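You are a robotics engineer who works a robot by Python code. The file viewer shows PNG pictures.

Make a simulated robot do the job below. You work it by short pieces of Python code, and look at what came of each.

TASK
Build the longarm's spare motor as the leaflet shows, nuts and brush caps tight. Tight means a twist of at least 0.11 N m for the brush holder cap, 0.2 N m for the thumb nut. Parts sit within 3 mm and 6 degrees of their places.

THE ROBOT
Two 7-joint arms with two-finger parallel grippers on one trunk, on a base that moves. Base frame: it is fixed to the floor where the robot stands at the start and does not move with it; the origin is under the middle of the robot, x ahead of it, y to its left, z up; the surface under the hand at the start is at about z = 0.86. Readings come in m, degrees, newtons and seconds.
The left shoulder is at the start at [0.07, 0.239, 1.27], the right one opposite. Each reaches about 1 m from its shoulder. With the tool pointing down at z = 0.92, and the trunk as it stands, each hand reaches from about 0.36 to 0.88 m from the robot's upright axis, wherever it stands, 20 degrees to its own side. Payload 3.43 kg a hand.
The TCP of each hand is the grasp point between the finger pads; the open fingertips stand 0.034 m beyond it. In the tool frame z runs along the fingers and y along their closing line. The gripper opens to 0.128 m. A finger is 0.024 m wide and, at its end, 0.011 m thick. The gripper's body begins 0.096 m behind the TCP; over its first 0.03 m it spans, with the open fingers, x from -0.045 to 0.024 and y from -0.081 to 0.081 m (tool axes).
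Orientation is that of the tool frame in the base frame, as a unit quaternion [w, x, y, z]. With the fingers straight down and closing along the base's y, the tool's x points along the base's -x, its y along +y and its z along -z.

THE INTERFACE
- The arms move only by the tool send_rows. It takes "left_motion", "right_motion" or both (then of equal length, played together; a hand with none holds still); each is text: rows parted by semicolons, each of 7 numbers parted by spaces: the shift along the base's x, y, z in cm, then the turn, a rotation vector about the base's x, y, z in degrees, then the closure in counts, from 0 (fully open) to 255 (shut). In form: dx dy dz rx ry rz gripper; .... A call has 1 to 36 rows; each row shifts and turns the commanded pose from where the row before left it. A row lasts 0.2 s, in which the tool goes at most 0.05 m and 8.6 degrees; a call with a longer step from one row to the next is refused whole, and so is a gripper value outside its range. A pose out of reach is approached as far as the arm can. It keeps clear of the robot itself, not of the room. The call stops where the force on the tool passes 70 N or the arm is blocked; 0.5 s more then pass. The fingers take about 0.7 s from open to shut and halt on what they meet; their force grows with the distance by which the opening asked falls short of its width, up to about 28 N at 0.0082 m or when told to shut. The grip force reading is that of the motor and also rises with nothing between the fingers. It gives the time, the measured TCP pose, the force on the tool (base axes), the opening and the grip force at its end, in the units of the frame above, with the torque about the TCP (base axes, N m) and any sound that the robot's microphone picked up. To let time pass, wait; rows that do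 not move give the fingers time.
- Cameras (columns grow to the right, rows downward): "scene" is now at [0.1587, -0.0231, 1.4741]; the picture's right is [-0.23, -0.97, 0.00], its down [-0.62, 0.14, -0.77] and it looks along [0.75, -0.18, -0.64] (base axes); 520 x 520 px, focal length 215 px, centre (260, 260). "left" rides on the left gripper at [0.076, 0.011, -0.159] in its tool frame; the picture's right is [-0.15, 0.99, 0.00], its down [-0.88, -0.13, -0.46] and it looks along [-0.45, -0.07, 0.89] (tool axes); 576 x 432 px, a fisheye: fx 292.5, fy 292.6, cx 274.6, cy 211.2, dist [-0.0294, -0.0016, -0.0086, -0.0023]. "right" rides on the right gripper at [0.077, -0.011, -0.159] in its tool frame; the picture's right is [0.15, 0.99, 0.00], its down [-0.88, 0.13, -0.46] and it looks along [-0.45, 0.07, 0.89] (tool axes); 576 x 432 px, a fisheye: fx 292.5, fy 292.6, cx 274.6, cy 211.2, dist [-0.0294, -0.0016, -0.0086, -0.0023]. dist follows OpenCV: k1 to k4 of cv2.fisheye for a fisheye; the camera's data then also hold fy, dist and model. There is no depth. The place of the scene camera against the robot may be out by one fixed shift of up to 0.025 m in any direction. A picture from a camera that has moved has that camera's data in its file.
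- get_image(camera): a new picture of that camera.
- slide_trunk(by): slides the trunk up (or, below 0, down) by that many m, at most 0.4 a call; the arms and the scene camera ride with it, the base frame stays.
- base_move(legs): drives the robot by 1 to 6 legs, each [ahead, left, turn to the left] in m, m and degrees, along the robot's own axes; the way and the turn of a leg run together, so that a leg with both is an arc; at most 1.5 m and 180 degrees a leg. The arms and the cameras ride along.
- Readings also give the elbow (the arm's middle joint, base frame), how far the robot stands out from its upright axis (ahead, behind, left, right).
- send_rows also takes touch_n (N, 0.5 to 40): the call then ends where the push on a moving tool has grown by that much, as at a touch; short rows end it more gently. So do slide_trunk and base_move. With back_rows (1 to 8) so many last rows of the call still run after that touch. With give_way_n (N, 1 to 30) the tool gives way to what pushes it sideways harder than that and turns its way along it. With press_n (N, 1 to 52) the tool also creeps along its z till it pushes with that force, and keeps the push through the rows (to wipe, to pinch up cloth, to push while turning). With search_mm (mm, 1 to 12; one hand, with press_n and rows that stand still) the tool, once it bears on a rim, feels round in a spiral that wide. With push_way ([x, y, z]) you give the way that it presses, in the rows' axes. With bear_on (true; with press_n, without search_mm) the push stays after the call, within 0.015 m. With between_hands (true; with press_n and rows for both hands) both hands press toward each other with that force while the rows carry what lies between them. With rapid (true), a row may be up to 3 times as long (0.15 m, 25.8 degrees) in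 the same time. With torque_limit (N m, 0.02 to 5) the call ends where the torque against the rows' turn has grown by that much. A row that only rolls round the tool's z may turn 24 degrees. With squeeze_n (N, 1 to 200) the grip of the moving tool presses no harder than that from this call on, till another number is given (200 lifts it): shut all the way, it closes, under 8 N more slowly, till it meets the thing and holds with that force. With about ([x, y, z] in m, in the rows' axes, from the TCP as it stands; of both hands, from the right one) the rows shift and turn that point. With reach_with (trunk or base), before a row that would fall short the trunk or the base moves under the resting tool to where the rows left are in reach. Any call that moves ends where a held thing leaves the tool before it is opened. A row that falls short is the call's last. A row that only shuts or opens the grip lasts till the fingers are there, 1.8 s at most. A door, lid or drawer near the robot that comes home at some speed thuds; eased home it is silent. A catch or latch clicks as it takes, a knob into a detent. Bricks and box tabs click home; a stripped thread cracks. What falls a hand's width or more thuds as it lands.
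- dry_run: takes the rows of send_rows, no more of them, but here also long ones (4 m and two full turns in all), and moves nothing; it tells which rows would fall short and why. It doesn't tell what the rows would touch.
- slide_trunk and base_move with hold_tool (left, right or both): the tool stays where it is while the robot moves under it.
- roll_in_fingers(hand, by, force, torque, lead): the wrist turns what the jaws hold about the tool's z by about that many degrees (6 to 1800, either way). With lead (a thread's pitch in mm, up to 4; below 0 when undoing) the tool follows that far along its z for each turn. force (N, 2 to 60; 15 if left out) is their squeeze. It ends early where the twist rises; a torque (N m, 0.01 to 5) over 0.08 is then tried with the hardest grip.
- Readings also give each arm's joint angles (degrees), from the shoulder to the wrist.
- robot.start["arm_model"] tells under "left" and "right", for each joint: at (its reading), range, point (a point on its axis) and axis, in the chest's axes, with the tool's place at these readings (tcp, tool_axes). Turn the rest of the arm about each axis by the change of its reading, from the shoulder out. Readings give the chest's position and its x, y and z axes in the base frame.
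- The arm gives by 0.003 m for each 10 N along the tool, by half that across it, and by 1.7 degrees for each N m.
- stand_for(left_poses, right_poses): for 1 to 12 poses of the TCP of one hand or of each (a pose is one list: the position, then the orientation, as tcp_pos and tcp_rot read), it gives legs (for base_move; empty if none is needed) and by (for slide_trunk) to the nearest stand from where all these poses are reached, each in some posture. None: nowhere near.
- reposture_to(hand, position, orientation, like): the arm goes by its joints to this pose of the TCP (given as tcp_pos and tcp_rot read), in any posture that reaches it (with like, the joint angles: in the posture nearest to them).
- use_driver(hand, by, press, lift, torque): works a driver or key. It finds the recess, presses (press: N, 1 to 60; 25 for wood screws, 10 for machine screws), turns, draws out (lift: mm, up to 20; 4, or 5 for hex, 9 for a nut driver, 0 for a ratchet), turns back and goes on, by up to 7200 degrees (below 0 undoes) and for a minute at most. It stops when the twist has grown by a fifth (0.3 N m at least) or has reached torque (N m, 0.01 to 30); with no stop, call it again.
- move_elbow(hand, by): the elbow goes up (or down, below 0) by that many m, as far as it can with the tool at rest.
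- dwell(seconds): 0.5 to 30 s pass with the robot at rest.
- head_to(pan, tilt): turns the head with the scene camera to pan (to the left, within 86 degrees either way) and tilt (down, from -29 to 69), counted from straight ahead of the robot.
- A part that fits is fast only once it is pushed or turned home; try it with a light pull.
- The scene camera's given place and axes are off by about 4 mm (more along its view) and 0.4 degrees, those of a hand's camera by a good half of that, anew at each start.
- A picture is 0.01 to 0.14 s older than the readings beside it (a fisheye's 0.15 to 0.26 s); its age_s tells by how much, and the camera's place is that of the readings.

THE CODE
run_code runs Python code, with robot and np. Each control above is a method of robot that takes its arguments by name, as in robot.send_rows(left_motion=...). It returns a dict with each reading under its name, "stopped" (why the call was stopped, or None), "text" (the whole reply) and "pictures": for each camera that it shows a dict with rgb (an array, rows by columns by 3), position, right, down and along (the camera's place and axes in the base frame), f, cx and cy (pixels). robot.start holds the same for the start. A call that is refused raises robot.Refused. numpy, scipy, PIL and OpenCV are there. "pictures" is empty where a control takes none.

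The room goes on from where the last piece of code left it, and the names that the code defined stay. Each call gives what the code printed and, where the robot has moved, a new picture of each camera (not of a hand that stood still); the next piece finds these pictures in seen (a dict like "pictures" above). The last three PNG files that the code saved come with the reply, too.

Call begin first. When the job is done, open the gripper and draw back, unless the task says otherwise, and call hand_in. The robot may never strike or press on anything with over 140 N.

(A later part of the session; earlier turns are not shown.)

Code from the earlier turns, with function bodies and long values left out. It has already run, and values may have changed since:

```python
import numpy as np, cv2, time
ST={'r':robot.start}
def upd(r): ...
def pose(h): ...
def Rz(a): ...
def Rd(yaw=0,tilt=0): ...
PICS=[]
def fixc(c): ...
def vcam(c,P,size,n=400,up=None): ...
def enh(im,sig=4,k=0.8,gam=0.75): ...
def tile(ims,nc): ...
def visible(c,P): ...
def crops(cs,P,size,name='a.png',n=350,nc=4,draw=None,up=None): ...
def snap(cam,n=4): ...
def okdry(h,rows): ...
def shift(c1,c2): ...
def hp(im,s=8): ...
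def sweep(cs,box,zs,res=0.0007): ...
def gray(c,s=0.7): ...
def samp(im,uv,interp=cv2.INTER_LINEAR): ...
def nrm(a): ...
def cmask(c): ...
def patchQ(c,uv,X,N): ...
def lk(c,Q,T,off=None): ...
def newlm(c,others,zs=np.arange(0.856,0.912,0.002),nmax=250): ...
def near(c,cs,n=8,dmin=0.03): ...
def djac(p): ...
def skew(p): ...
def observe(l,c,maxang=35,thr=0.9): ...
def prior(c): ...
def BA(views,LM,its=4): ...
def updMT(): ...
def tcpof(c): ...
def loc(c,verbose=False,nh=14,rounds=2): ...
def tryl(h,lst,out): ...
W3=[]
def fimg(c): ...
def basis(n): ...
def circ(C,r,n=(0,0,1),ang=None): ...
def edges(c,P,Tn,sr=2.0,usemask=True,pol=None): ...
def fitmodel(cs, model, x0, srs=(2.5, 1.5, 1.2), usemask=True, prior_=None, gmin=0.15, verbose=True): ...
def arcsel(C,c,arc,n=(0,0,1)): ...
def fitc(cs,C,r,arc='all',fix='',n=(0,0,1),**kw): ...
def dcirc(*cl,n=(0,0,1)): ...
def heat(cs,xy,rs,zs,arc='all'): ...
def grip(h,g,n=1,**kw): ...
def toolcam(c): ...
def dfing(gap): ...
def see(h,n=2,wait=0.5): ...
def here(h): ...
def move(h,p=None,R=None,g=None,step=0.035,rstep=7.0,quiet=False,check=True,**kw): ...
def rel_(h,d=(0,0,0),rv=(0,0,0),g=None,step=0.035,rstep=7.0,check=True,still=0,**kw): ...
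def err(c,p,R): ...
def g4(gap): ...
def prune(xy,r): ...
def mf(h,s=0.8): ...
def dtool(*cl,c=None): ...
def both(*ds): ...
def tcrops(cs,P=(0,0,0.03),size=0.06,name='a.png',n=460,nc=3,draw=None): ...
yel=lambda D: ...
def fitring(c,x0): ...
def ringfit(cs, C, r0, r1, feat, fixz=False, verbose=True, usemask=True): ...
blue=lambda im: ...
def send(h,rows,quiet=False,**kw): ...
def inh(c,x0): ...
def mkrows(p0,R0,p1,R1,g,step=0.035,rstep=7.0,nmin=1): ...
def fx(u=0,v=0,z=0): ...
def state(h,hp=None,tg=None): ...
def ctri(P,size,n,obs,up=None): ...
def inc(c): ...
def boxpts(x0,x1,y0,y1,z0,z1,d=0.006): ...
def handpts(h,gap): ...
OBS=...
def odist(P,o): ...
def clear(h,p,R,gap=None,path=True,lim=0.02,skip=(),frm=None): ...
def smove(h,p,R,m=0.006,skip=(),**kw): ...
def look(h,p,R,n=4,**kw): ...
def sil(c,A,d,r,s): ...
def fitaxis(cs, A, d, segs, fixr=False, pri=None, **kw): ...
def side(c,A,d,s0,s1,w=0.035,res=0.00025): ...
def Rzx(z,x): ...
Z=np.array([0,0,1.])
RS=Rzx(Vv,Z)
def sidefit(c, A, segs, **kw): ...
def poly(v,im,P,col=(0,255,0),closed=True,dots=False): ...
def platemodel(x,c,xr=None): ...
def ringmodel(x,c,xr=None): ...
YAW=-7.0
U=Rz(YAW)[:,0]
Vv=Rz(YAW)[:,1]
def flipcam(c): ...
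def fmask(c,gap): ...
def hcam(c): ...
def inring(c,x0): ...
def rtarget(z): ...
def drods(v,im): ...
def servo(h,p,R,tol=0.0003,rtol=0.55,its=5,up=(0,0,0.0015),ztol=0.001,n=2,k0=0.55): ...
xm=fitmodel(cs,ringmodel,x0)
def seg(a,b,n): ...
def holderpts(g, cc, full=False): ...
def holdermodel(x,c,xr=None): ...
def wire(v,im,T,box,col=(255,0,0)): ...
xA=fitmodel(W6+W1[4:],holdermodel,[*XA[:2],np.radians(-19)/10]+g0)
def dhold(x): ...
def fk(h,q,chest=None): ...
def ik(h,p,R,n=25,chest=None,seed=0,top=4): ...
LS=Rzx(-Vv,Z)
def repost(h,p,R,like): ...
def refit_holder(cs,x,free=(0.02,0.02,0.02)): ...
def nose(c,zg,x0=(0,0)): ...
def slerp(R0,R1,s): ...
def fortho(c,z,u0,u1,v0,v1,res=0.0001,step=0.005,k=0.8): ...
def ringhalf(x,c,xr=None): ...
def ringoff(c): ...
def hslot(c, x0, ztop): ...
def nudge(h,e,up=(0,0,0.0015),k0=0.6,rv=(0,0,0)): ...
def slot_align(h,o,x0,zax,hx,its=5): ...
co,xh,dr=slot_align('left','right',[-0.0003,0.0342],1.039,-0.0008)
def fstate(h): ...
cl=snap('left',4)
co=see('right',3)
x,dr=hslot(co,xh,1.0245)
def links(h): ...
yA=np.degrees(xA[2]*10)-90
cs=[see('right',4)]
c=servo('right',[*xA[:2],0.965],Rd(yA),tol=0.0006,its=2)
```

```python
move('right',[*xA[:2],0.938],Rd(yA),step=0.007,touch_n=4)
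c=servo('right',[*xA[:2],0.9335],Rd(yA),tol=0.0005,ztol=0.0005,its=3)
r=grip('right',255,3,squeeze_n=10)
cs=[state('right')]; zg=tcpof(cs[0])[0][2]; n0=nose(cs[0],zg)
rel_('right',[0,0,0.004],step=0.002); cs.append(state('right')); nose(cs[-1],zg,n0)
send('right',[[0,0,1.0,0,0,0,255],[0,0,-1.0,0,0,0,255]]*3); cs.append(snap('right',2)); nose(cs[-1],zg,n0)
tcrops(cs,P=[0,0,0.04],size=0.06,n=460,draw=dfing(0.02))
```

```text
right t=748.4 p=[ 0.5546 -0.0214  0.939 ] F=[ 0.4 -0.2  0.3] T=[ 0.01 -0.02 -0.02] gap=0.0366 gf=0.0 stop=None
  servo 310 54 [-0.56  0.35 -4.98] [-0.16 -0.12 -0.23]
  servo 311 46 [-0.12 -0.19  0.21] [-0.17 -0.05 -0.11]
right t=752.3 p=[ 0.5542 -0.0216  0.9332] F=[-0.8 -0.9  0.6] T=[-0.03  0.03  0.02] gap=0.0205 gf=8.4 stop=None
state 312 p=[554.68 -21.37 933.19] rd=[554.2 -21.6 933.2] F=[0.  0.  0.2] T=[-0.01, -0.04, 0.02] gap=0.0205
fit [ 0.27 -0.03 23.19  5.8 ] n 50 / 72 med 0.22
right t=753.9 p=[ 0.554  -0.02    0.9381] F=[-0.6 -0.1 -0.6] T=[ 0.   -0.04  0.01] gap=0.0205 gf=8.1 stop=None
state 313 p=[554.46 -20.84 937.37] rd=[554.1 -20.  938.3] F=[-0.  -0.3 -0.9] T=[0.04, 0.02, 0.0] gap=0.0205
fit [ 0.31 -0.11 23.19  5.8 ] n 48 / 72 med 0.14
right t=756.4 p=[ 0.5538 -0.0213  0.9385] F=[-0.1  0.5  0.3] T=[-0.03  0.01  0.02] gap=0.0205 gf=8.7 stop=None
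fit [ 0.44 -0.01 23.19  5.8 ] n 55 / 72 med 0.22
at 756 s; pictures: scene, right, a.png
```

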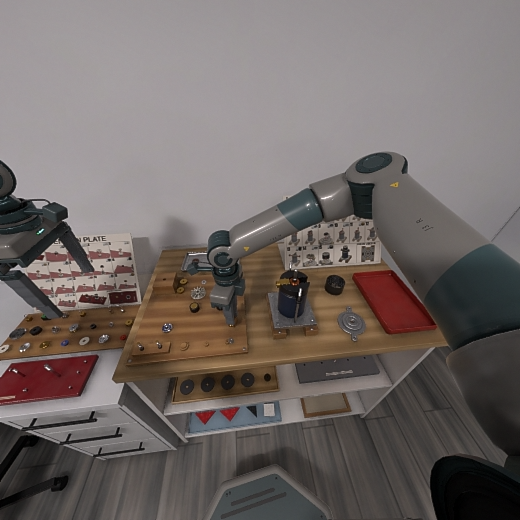

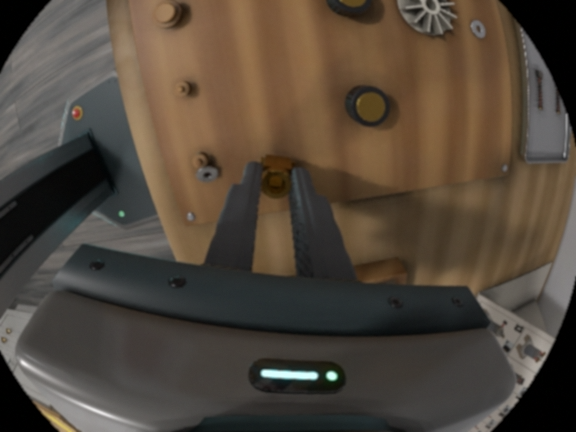

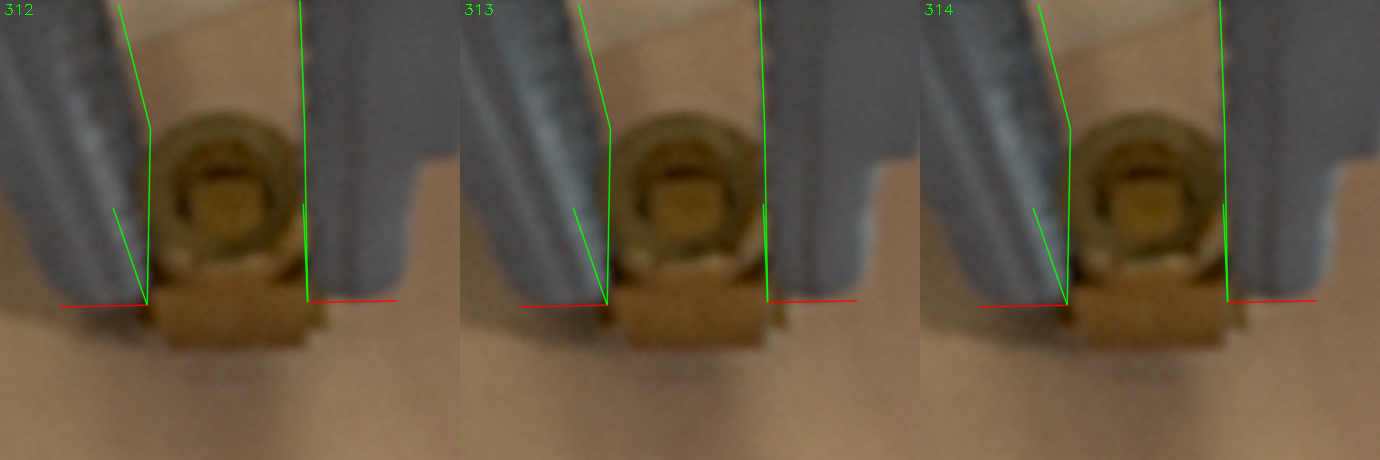

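```python
del OBS['hA']; prune(xA[:2],0.025); RD=Rd(YAW-90)
rel_('right',[0,0,0.06],step=0.01)
smove('right',fx(0.12,0.11,1.005),RD,step=0.012,rstep=4)
smove('right',fx(0.12,-0.11,1.01),RD,step=0.014,rstep=4); nose(snap('right',1),zg,n0)
smove('right',fx(0.02,-0.17,1.03),slerp(RD,RS,0.45),step=0.012,rstep=4); nose(snap('right',1),zg,n0)
smove('right',fx(0,-0.15,1.045),RS,step=0.012,rstep=4); c=snap('right',2); nose(c,zg,n0); print(links('right'),ST['r']['right_joint angles'])
LD=Rd(YAW+90)
smove('left',fx(0,0.15,1.12),LD); smove('left',fx(0,0.055,1.10),LD); print(ST['r']['left_joint angles'])
smove('right',fx(0,-0.082,1.041),RS,step=0.008,m=0.003,touch_n=3)
SIDE=-1; co=see('left',3); ringoff(co); xh,dr=hslot(co,[0,-0.0322],pose('right')[0][2]+0.01)
crops([co],fx(0,-0.02,1.04),0.12,'a.png',n=800,up=U,draw=dr); tcrops([cs[-1],snap('right',3)],P=[0,0,0.04],size=0.07,n=500,name='b.png')
```

```text
right t=758.1 p=[ 0.5546 -0.021   0.9978] F=[-0.5 -0.3 -1. ] T=[ 0.   -0.03 -0.01] gap=0.0205 gf=8.3 stop=None
right t=761.8 p=[ 0.6896 -0.1205  1.0039] F=[-0.1  0.4 -0.8] T=[-0.01  0.    0.  ] gap=0.0205 gf=8.5 stop=None
right t=766.0 p=[ 0.6635 -0.3383  1.0117] F=[ 0.4  0.2 -0.5] T=[ 0.04 -0.01 -0.01] gap=0.0205 gf=7.7 stop=None
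fit [ 1.09 -0.21 23.19  5.8 ] n 58 / 72 med 0.33
right t=770.0 p=[ 0.5578 -0.3841  1.0293] F=[ 0.1  1.1 -0.8] T=[-0.04  0.02  0.04] gap=0.0205 gf=8.8 stop=None
fit [ 0.81  0.08 23.19  5.8 ] n 72 / 72 med 0.32
right t=773.5 p=[ 0.5364 -0.3652  1.0446] F=[-1.  -0.1  0.2] T=[-0.01  0.01  0.01] gap=0.0205 gf=8.1 stop=None
fit [ 0.27  0.01 23.19  5.8 ] n 46 / 72 med 0.15
({}, array([ 0.21, -0.64,  1.2 ])) [65.7, 73.6, -94.0, 86.4, 4.7, 71.0, -119.6]
left t=777.6 p=[ 0.5759 -0.0634  1.1193] F=[-0.3 -0.3  0.3] T=[-0.02  0.01  0.03] gap=0.1278 gf=0.1 stop=None
left t=778.8 p=[ 0.5647 -0.1582  1.0983] F=[-0.5 -0.4 -1.2] T=[-0.01  0.    0.  ] gap=0.1278 gf=0.1 stop=None
[93.1, -4.5, -83.5, 79.5, -88.2, 96.6, -12.8]
right t=782.3 p=[ 0.5469 -0.2969  1.04  ] F=[-0.5 -0.5 -1.2] T=[-0.06 -0.02  0.  ] gap=0.0205 gf=7.6 stop=None
   ring uv [-0.21 -0.04] yaw -0.21
   holder [ -0.46 -32.15  -2.74   0.75   2.2 ] yaw -1.57
at 783 s; pictures: scene, right, left, a.png, b.png
```

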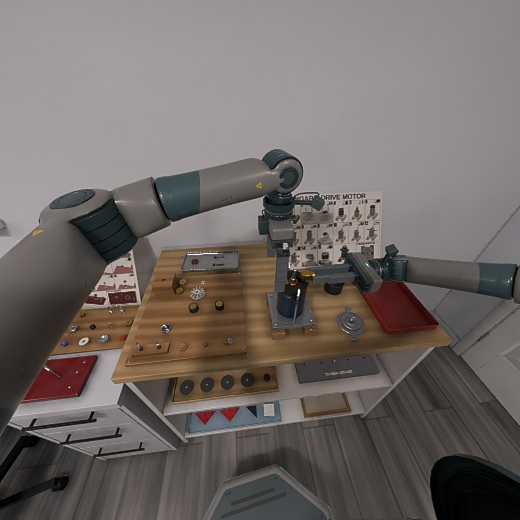

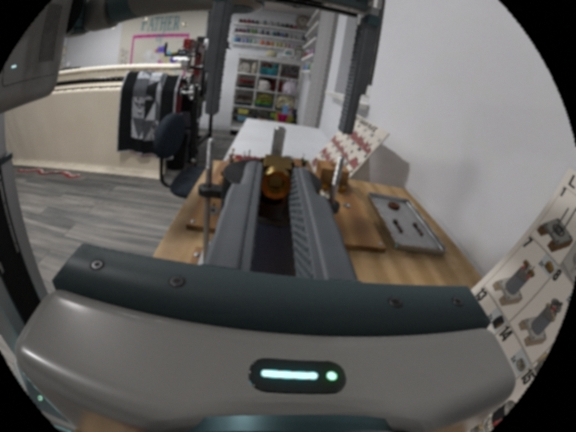

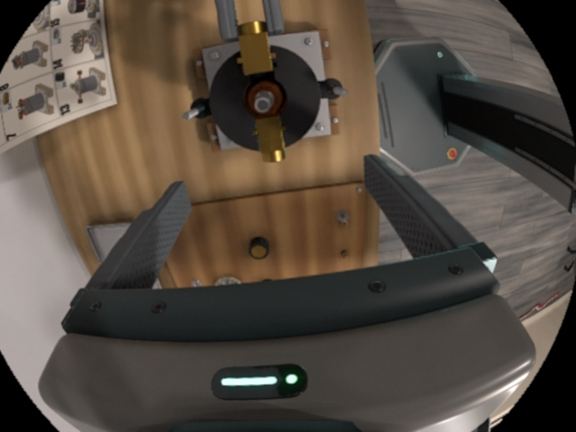

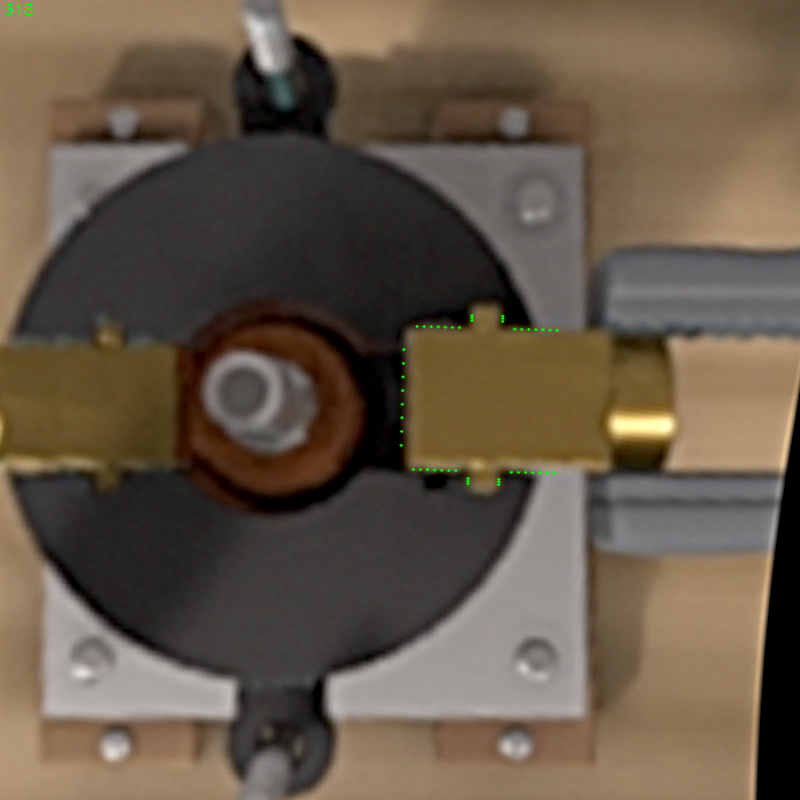

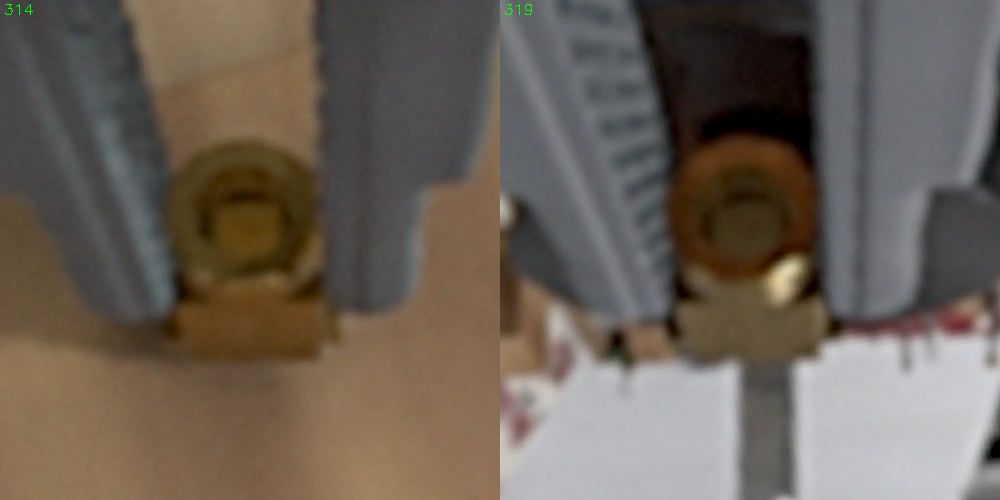

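```python
co,xh,dr=slot_align('right','left',xh[:2],1.039,0.0003,its=4)
fstate('right')
r=rel_('right',-0.008*Z,step=0.001,touch_n=2.0); fstate('right')
co=see('left',2); x,dr=hslot(co,xh,pose('right')[0][2]+0.0098)
crops([co],fx(0,-0.02,1.04),0.1,'a.png',n=700,up=U,draw=dr)
```

```text
ring uv [-0.39  0.01] yaw -0.05
   holder [ -0.38 -32.2   -2.34   0.84   2.15] yaw -1.34
 err [-0.01  5.81] axis z 1.0404
   ring uv [-0.37  0.05] yaw -0.03
   holder [ -0.52 -26.58  -1.1    0.86   1.58] yaw -0.63
 err [0.14 0.23] axis z 1.0392
  uvz [  -1.   -77.  1038.9] F uvz [ 0.   0.3 -0.9] T [-0.02, 0.01, 0.0] gap 0.0205 gf 7.9
right t=788.0 p=[ 0.5466 -0.2923  1.0362] F=[ 0.7  0.1 -1.8] T=[-0.01  0.02 -0.04] gap=0.0205 gf=8.3 stop=stopped in row 6 (right hand): the force on the tool changed by as much as was asked; the commanded pose
  uvz [  -1.   -78.6 1036.5] F uvz [-0.  -0.1 -0.9] T [-0.05, 0.02, 0.01] gap 0.0205 gf 8.2
   holder [ -0.43 -27.09  -1.29   0.89   2.18] yaw -0.74
at 789 s; pictures: scene, right, a.png
```

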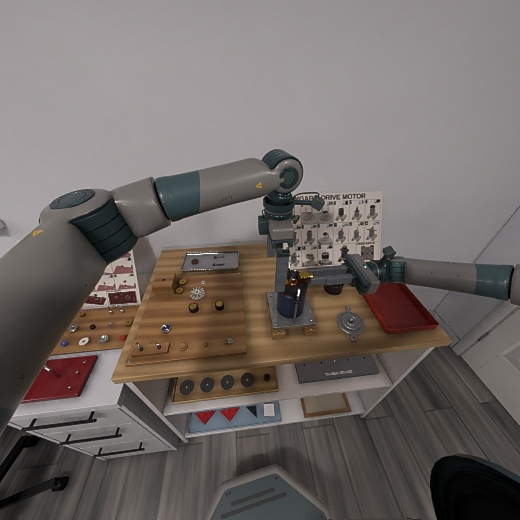

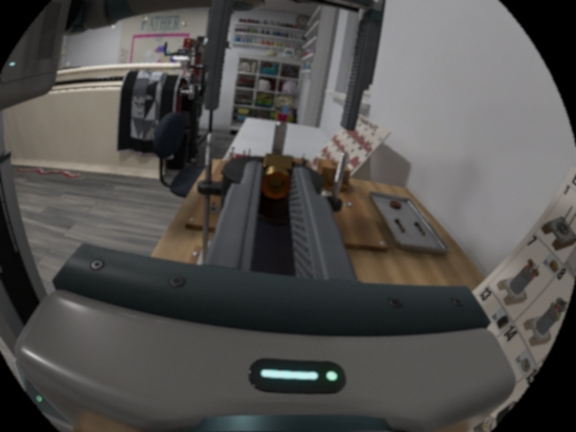

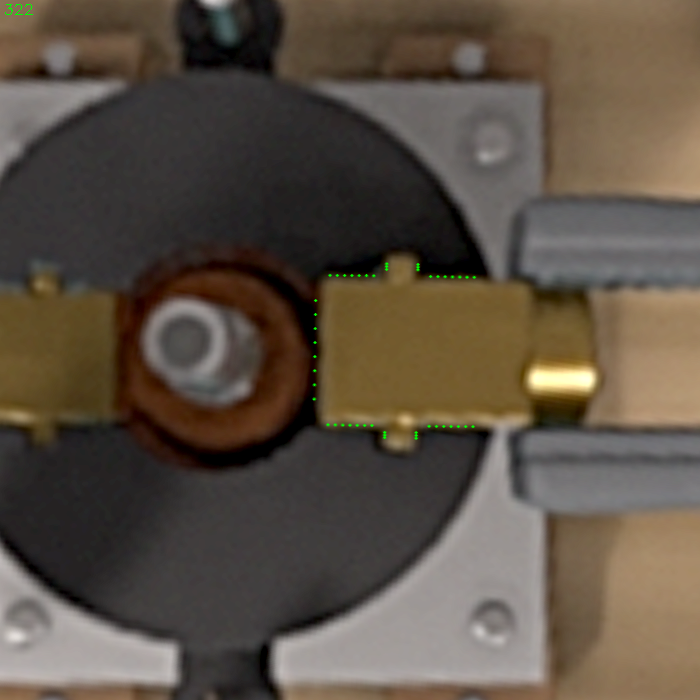

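```python
SIDE=1; hslot(co,[0,0.0264],1.0245); SIDE=-1; ringoff(co)
send('right',[list((0.0025*Z+0.0007*Vv+0.0002*U)*100)+[0,0,0.5,255]],about=[float(a) for a in 0.05*Vv],quiet=True)
co,xh,dr=slot_align('right','left',[0,-0.0264],1.038,0.0003,its=3)
r=rel_('right',-0.008*Z,step=0.001,touch_n=2.0); fstate('right')
co=see('left',2); x,dr=hslot(co,xh,pose('right')[0][2]+0.0098)
crops([co],fx(0,-0.02,1.04),0.1,'a.png',n=700,up=U,draw=dr); tcrops([PICS[319],snap('right',3)],P=[0,0,0.04],size=0.07,n=500,name='b.png')
```

```text
holder [-0.41 26.54  0.43  0.47  1.69] yaw 0.25
   ring uv [-0.31 -0.03] yaw -0.21
   ring uv [-0.36 -0.04] yaw -0.18
   holder [ -0.96 -26.85   0.11   0.97   1.9 ] yaw 0.06
 err [0.6  0.41] axis z 1.0386
   ring uv [-0.2 -0.1] yaw -0.42
   holder [ -0.23 -26.62   0.7    0.94   2.18] yaw 0.4
 err [0.03 0.12] axis z 1.0384
right t=794.6 p=[ 0.5493 -0.2905  1.0343] F=[ 0.5  0.1 -0.6] T=[-0.03  0.01 -0.02] gap=0.0205 gf=7.9 stop=stopped in row 7 (right hand): the force on the tool changed by as much as was asked; the commanded pose
  uvz [   1.4  -76.6 1034.5] F uvz [ 0.2  0.  -0.8] T [-0.03, 0.02, 0.01] gap 0.0205 gf 7.4
   holder [  0.13 -26.8   -1.28   1.11   1.75] yaw -0.74
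at 796 s; pictures: scene, right, a.png, b.png
```

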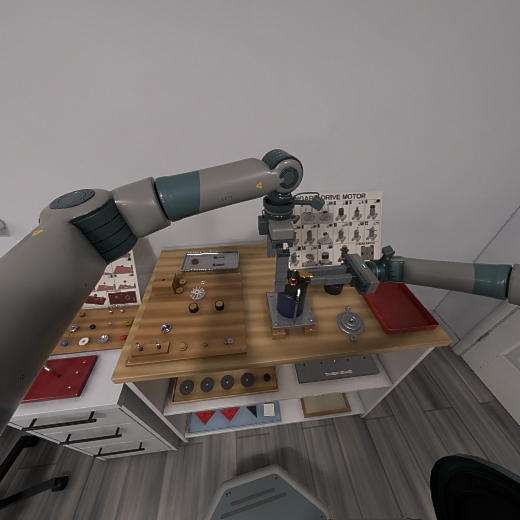

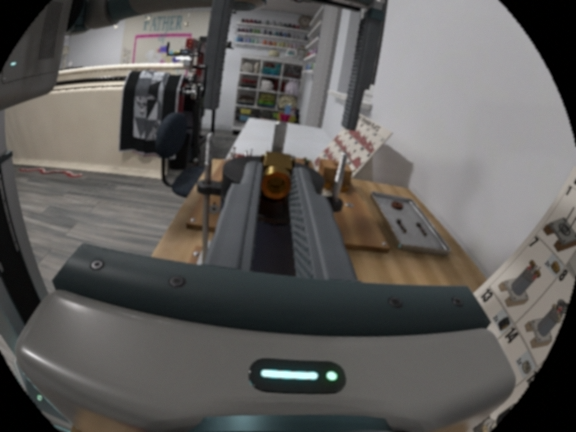

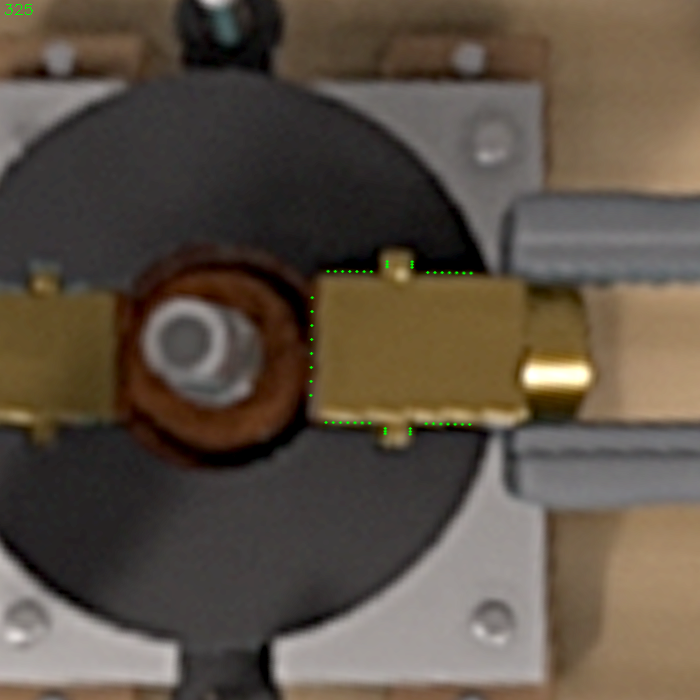

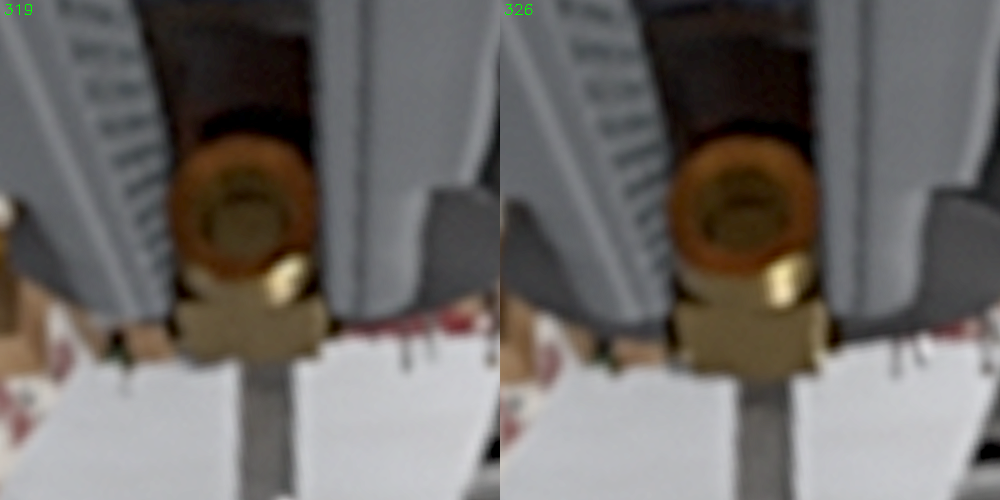

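```python
rel_('right',0.004*Z,step=0.002)
send('right',[list(np.zeros(3))+list(-2.0*U)+[255]]*2,about=[float(a) for a in 0.029*Vv])
def hz():
    p,R=pose('right'); return (p+R@[0.0003,0,0.029])[2]
def meas(n=2):
    upd(robot.dwell(seconds=0.6)); co=see('left',n); cr=snap('right',n); p,R=tcpof(cr); z=(p+R@[0.0003,0,0.029])[2]
    x,dr=hslot(co,[0,-0.0266],z+0.0095); print('   axis z %.4f'%z,'F',np.round(np.array(ST['r']['right_mean force'])@Rz(YAW),1)); return x,z,co,cr,dr
TG=np.array([-0.0004,-0.0265])
x,z,co,cr,dr=meas()
crops([co],fx(0,-0.02,1.04),0.1,'a.png',n=600,up=U,draw=dr)
def dhl(T):
    def d(v,im): wire(v,im,T,(-.0095,.0095,-0.018,0.0111,-.0095,.0095),(0,255,0)); poly(v,im,circ(T[0]+T[1]@[0,-0.027,0],0.0101,T[1][:,1]),(0,255,255))
    return d
crops([cr],fx(0,-0.035,1.035),0.08,'b.png',n=800,up=Z,draw=both(dhl((fx(x[0],x[1],z),Rz(YAW))),lambda v,im:poly(v,im,ringmodel(xm,v)[0],(255,0,0),dots=True)))
```

```text
right t=796.6 p=[ 0.5488 -0.2905  1.039 ] F=[-1.1 -0.2 -0.3] T=[-0.06  0.    0.01] gap=0.0205 gf=7.7 stop=None
right t=798.3 p=[ 0.5481 -0.2889  1.042 ] F=[ 0.9  0.7 -0.9] T=[-0.02  0.   -0.01] gap=0.0205 gf=8.4 stop=None
   holder [ -0.26 -25.73   0.3    0.96   1.26] yaw 0.17
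   axis z 1.0395 F [-0.4  0.  -1. ]
at 799 s; pictures: scene, right, a.png, b.png
```

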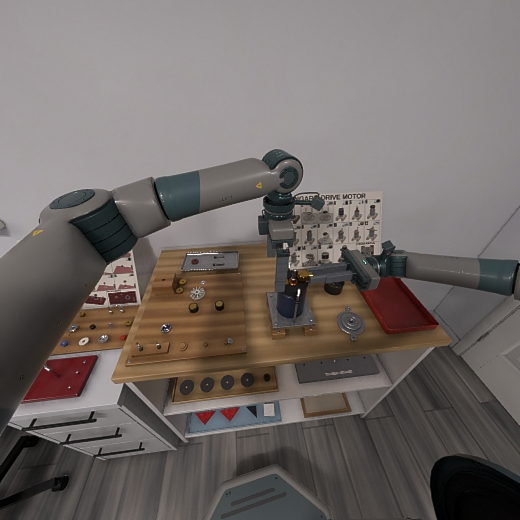

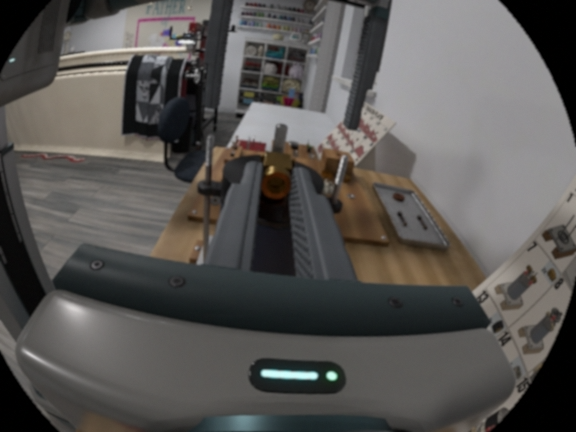

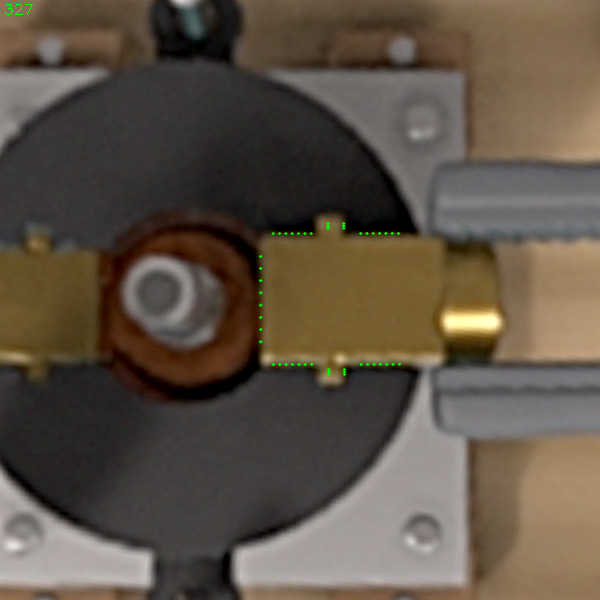

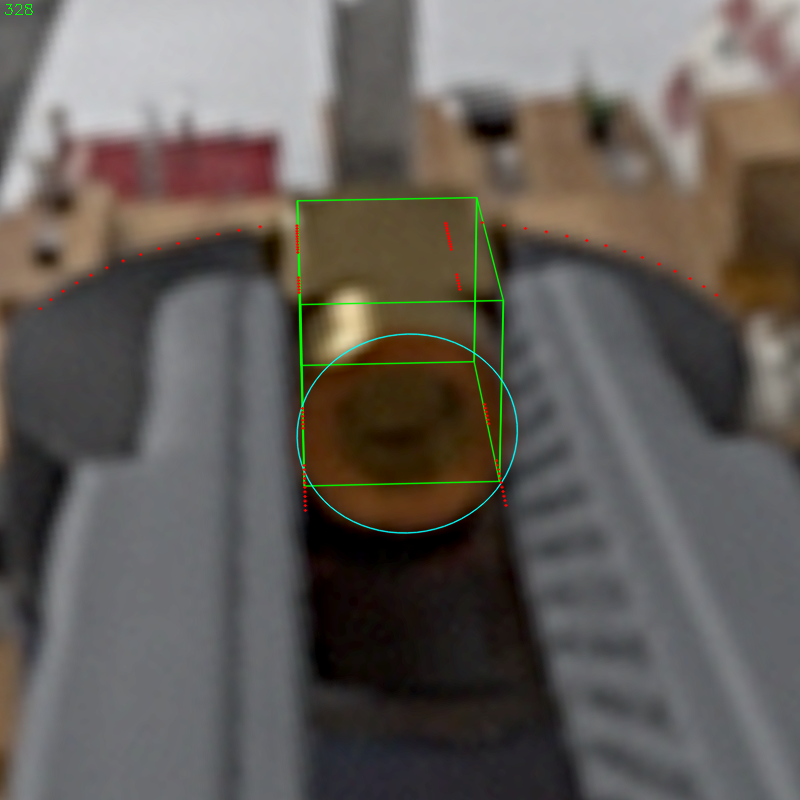

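```python
send('right',[list((-0.0006*Vv)*100)+list(-1.2*U)+[255]],about=[float(a) for a in 0.029*Vv],quiet=True)
for it in range(8):
    x,z,co,cr,dr=meas(); e=TG-x[:2]; print(' err',np.round(e*1000,2))
    if np.abs(e).max()<0.00025 and z<1.0378: break
    nudge('right',e[0]*U+e[1]*Vv+Z*(1.0372-z),up=0.0015*Z)
crops([co],fx(0,-0.02,1.04),0.1,'a.png',n=600,up=U,draw=dr)
```

```text
holder [ -0.31 -25.94   0.09   0.85   1.26] yaw 0.05
   axis z 1.0401 F [-0.1 -0.1 -1.1]
 err [-0.09 -0.56]
   holder [  0.32 -26.02  -0.05   0.97   1.99] yaw -0.03
   axis z 1.0362 F [-0.4  0.2 -0.9]
 err [-0.72 -0.48]
   holder [ -0.84 -25.88   0.51   0.88   2.12] yaw 0.29
   axis z 1.0372 F [-0.   0.1 -0.4]
 err [ 0.44 -0.62]
   holder [ -0.51 -26.72   0.24   0.9    2.12] yaw 0.14
   axis z 1.0379 F [-0.2 -0.4 -0.1]
 err [0.11 0.22]
   holder [ -0.67 -26.51   0.5    0.85   2.2 ] yaw 0.29
   axis z 1.0373 F [-0.   0.3 -0.6]
 err [0.27 0.01]
   holder [ -0.18 -26.59   1.35   0.89   2.34] yaw 0.77
   axis z 1.0370 F [-0.2 -0.1 -0.5]
 err [-0.22  0.09]
at 810 s; pictures: scene, right, a.png
```

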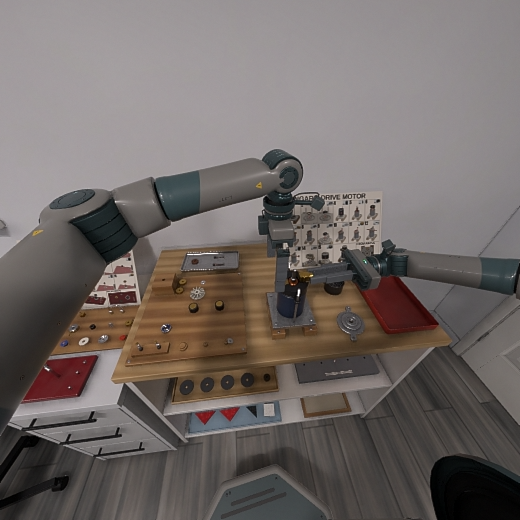

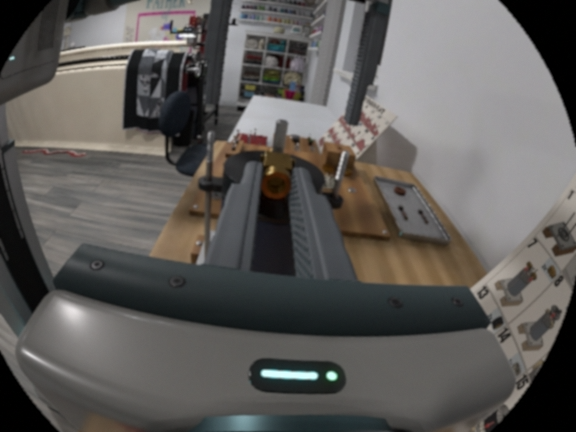

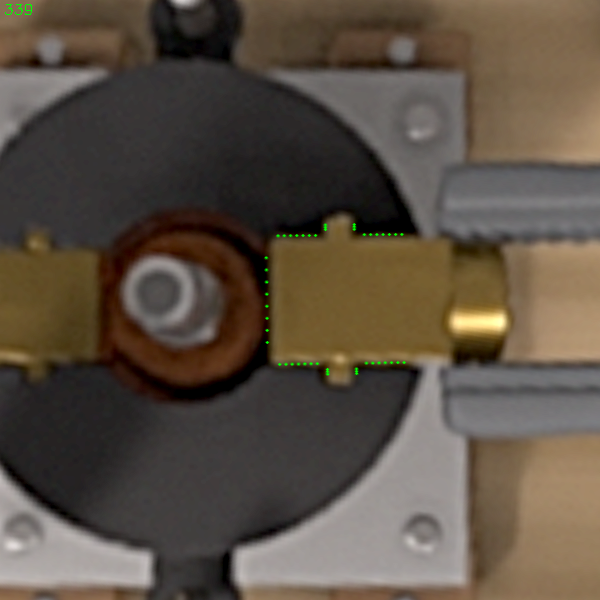

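```python
cs=[cr]
for it in range(3):
    r=rel_('right',-0.0015*Z-0.0001*U,step=0.0015,quiet=True)
    x,z,co,cr,dr=meas(); cs.append(cr)
    if ST['r']['right_mean force'][2]>0.3: break
tcrops(cs,P=[0,0,0.04],size=0.06,n=345,nc=4,name='b.png')
```

```text
holder [ -0.42 -26.29   1.35   0.88   2.32] yaw 0.78
   axis z 1.0349 F [ 0.1  0.2 -0.8]
   holder [ -0.73 -26.57   0.2    0.94   1.54] yaw 0.12
   axis z 1.0334 F [-0.1 -0.1 -1.2]
   holder [ -0.96 -26.27   0.95   0.89   2.05] yaw 0.55
   axis z 1.0319 F [ 0.9  0.4 -0.7]
at 815 s; pictures: scene, right, b.png
```

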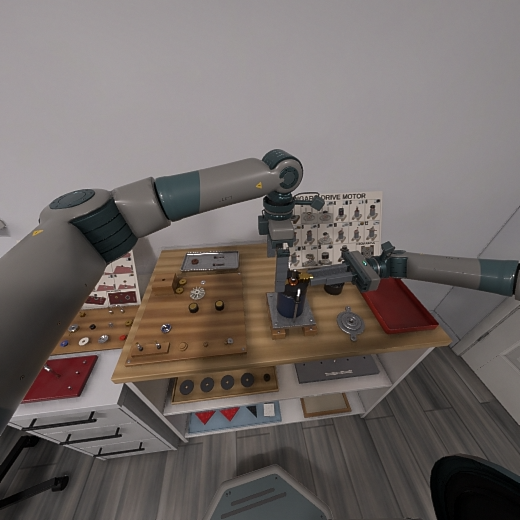

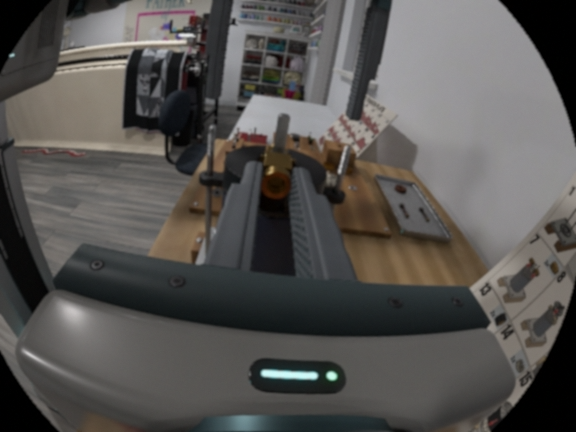

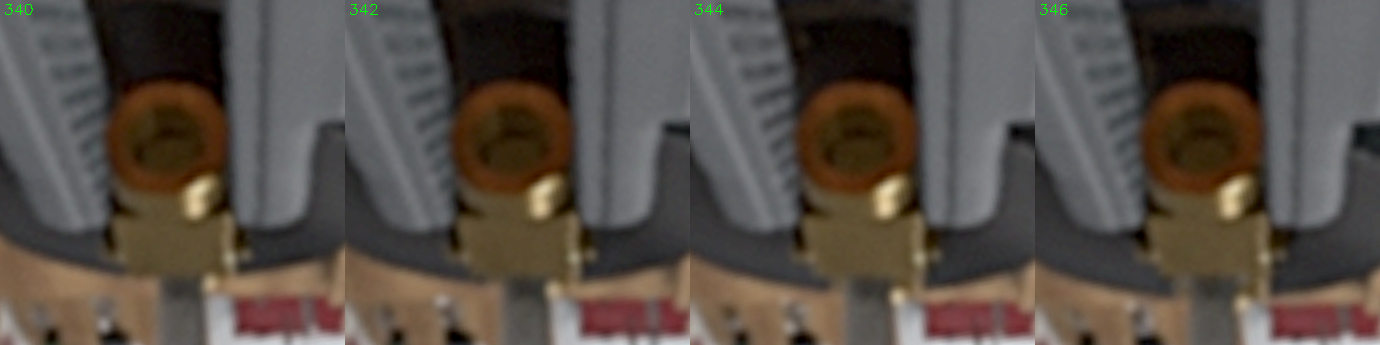

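```python
r=rel_('right',0.0005*U-0.008*Z,step=0.001,touch_n=2.0); x,z,co,cr,dr=meas(); cs=[cr]
if not r['stopped']:
    r=rel_('right',-0.0115*Z,step=0.001,touch_n=2.0); x,z,co,cr,dr=meas(); cs.append(cr)
tcrops(cs,P=[0,0,0.04],size=0.06,n=400,nc=4,name='b.png'); crops([co],fx(0,-0.0,1.03),0.13,'a.png',n=800,up=U,draw=dr)
```

```text
right t=817.5 p=[ 0.5487 -0.2922  1.0271] F=[-0.7  0.7 -1.5] T=[-0.03  0.03  0.03] gap=0.0205 gf=7.8 stop=None
   holder [  0.5  -27.12   0.78   0.91   1.63] yaw 0.45
   axis z 1.0241 F [-0.9 -0.3 -0.5]
right t=821.6 p=[ 0.5482 -0.2907  1.0176] F=[-1.  -1.2  1.4] T=[0.05 0.   0.04] gap=0.0205 gf=8.1 stop=stopped in row 12 (right hand): the force on the tool changed by as much as was asked; the commanded pose n
   holder [  0.2  -26.1    0.56   0.53   1.91] yaw 0.32
   axis z 1.0157 F [-0.9 -0.7  0.9]
at 823 s; pictures: scene, right, b.png, a.png
```

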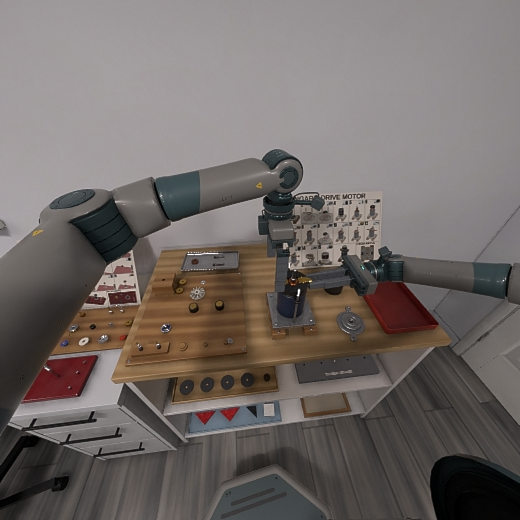

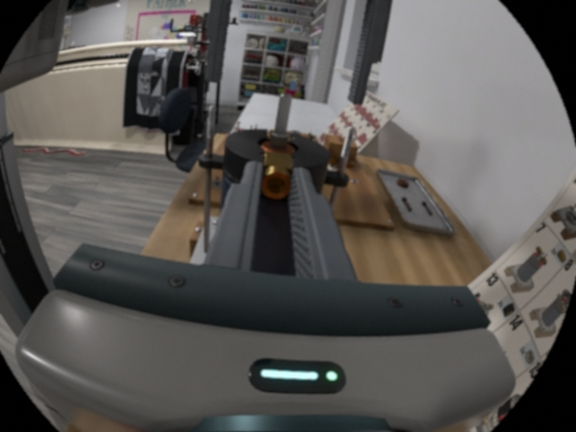

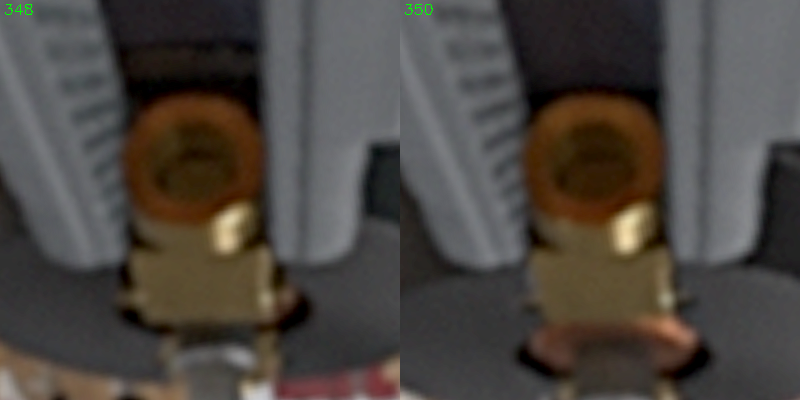

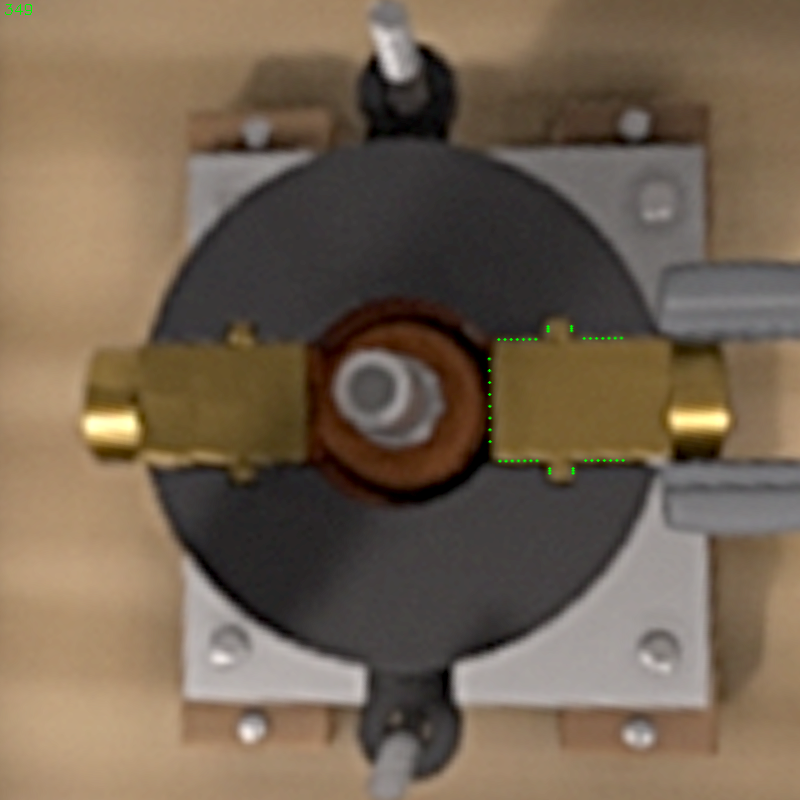

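```python
grip('right',g4(0.034),3); fstate('right')
rel_('right',-0.04*Vv,step=0.008)
cr=snap('right',4); co=see('left',3); ringoff(co); x,dr=hslot(co,[0,-0.0264],1.0245)
crops([cr],fx(0,-0.05,1.015),0.09,'b.png',n=700,up=Z,draw=dcirc([*fx(0,-0.054,1.015),0.0058],[*fx(0,-0.054,1.015),0.0101],n=Vv))
OBS['noseL']=('c',fx(0,0.045)[:2],0.012,1.004,1.026); OBS['noseR']=('c',fx(0,-0.045)[:2],0.012,1.004,1.026)
smove('left',fx(0,0.25,1.15),LD)
smove('right',fx(0,-0.19,1.09),RS)
smove('right',fx(-0.03,-0.18,1.06),RD)
W8=[]
tryl('right',[((0.50,-0.39,1.0),-50,0,0),((0.48,-0.385,0.98),-20,0,0),((0.55,-0.39,0.97),-20,0,0),((0.49,-0.385,0.97),-20,0,25),((0.62,-0.41,0.99),-15,0,0),((0.60,-0.41,0.97),-15,0,35),((0.50,-0.39,1.0),-20,0,0)],W8)
crops(W8,[0.48,-0.39,0.87],0.14,'a.png',n=460,nc=3); crops(W8[2:]+[W3[3]],[0.625,-0.41,0.88],0.09,'c.png',n=460,nc=3)
```

```text
right t=823.6 p=[ 0.5491 -0.2919  1.0167] F=[0.3 0.4 0.2] T=[-0.03  0.01 -0.03] gap=0.0345 gf=0.0 stop=None
  uvz [   1.3  -77.8 1016.7] F uvz [-0.1  0.   0.1] T [-0.01, 0.0, 0.0] gap 0.0345 gf 0.0
right t=826.1 p=[ 0.5426 -0.3301  1.0159] F=[ 1.2 -0.3 -0.2] T=[-0.01  0.01  0.  ] gap=0.0345 gf=0.2 stop=None
   ring uv [-0.08  0.32] yaw 0.08
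   holder [  0.23 -26.71   1.81   0.78   2.63] yaw 1.04
left t=828.7 p=[0.5869 0.0329 1.1501] F=[-0.2  0.9 -0.3] T=[ 0.02 -0.03 -0.03] gap=0.1278 gf=0.1 stop=None
right t=830.0 p=[ 0.5349 -0.4051  1.0922] F=[ 0.2 -0.1 -0.2] T=[0.   0.02 0.01] gap=0.0345 gf=0.1 stop=None
right t=833.5 p=[ 0.5037 -0.3891  1.0608] F=[ 0.1 -0.6 -0.2] T=[-0.02  0.02 -0.03] gap=0.0345 gf=0.0 stop=None
[(353, 162), (354, 78), (355, 140), (356, 49), (357, 98), (358, 61), (359, 88)]
at 851 s; pictures: scene, right, left, b.png, a.png, c.png
```

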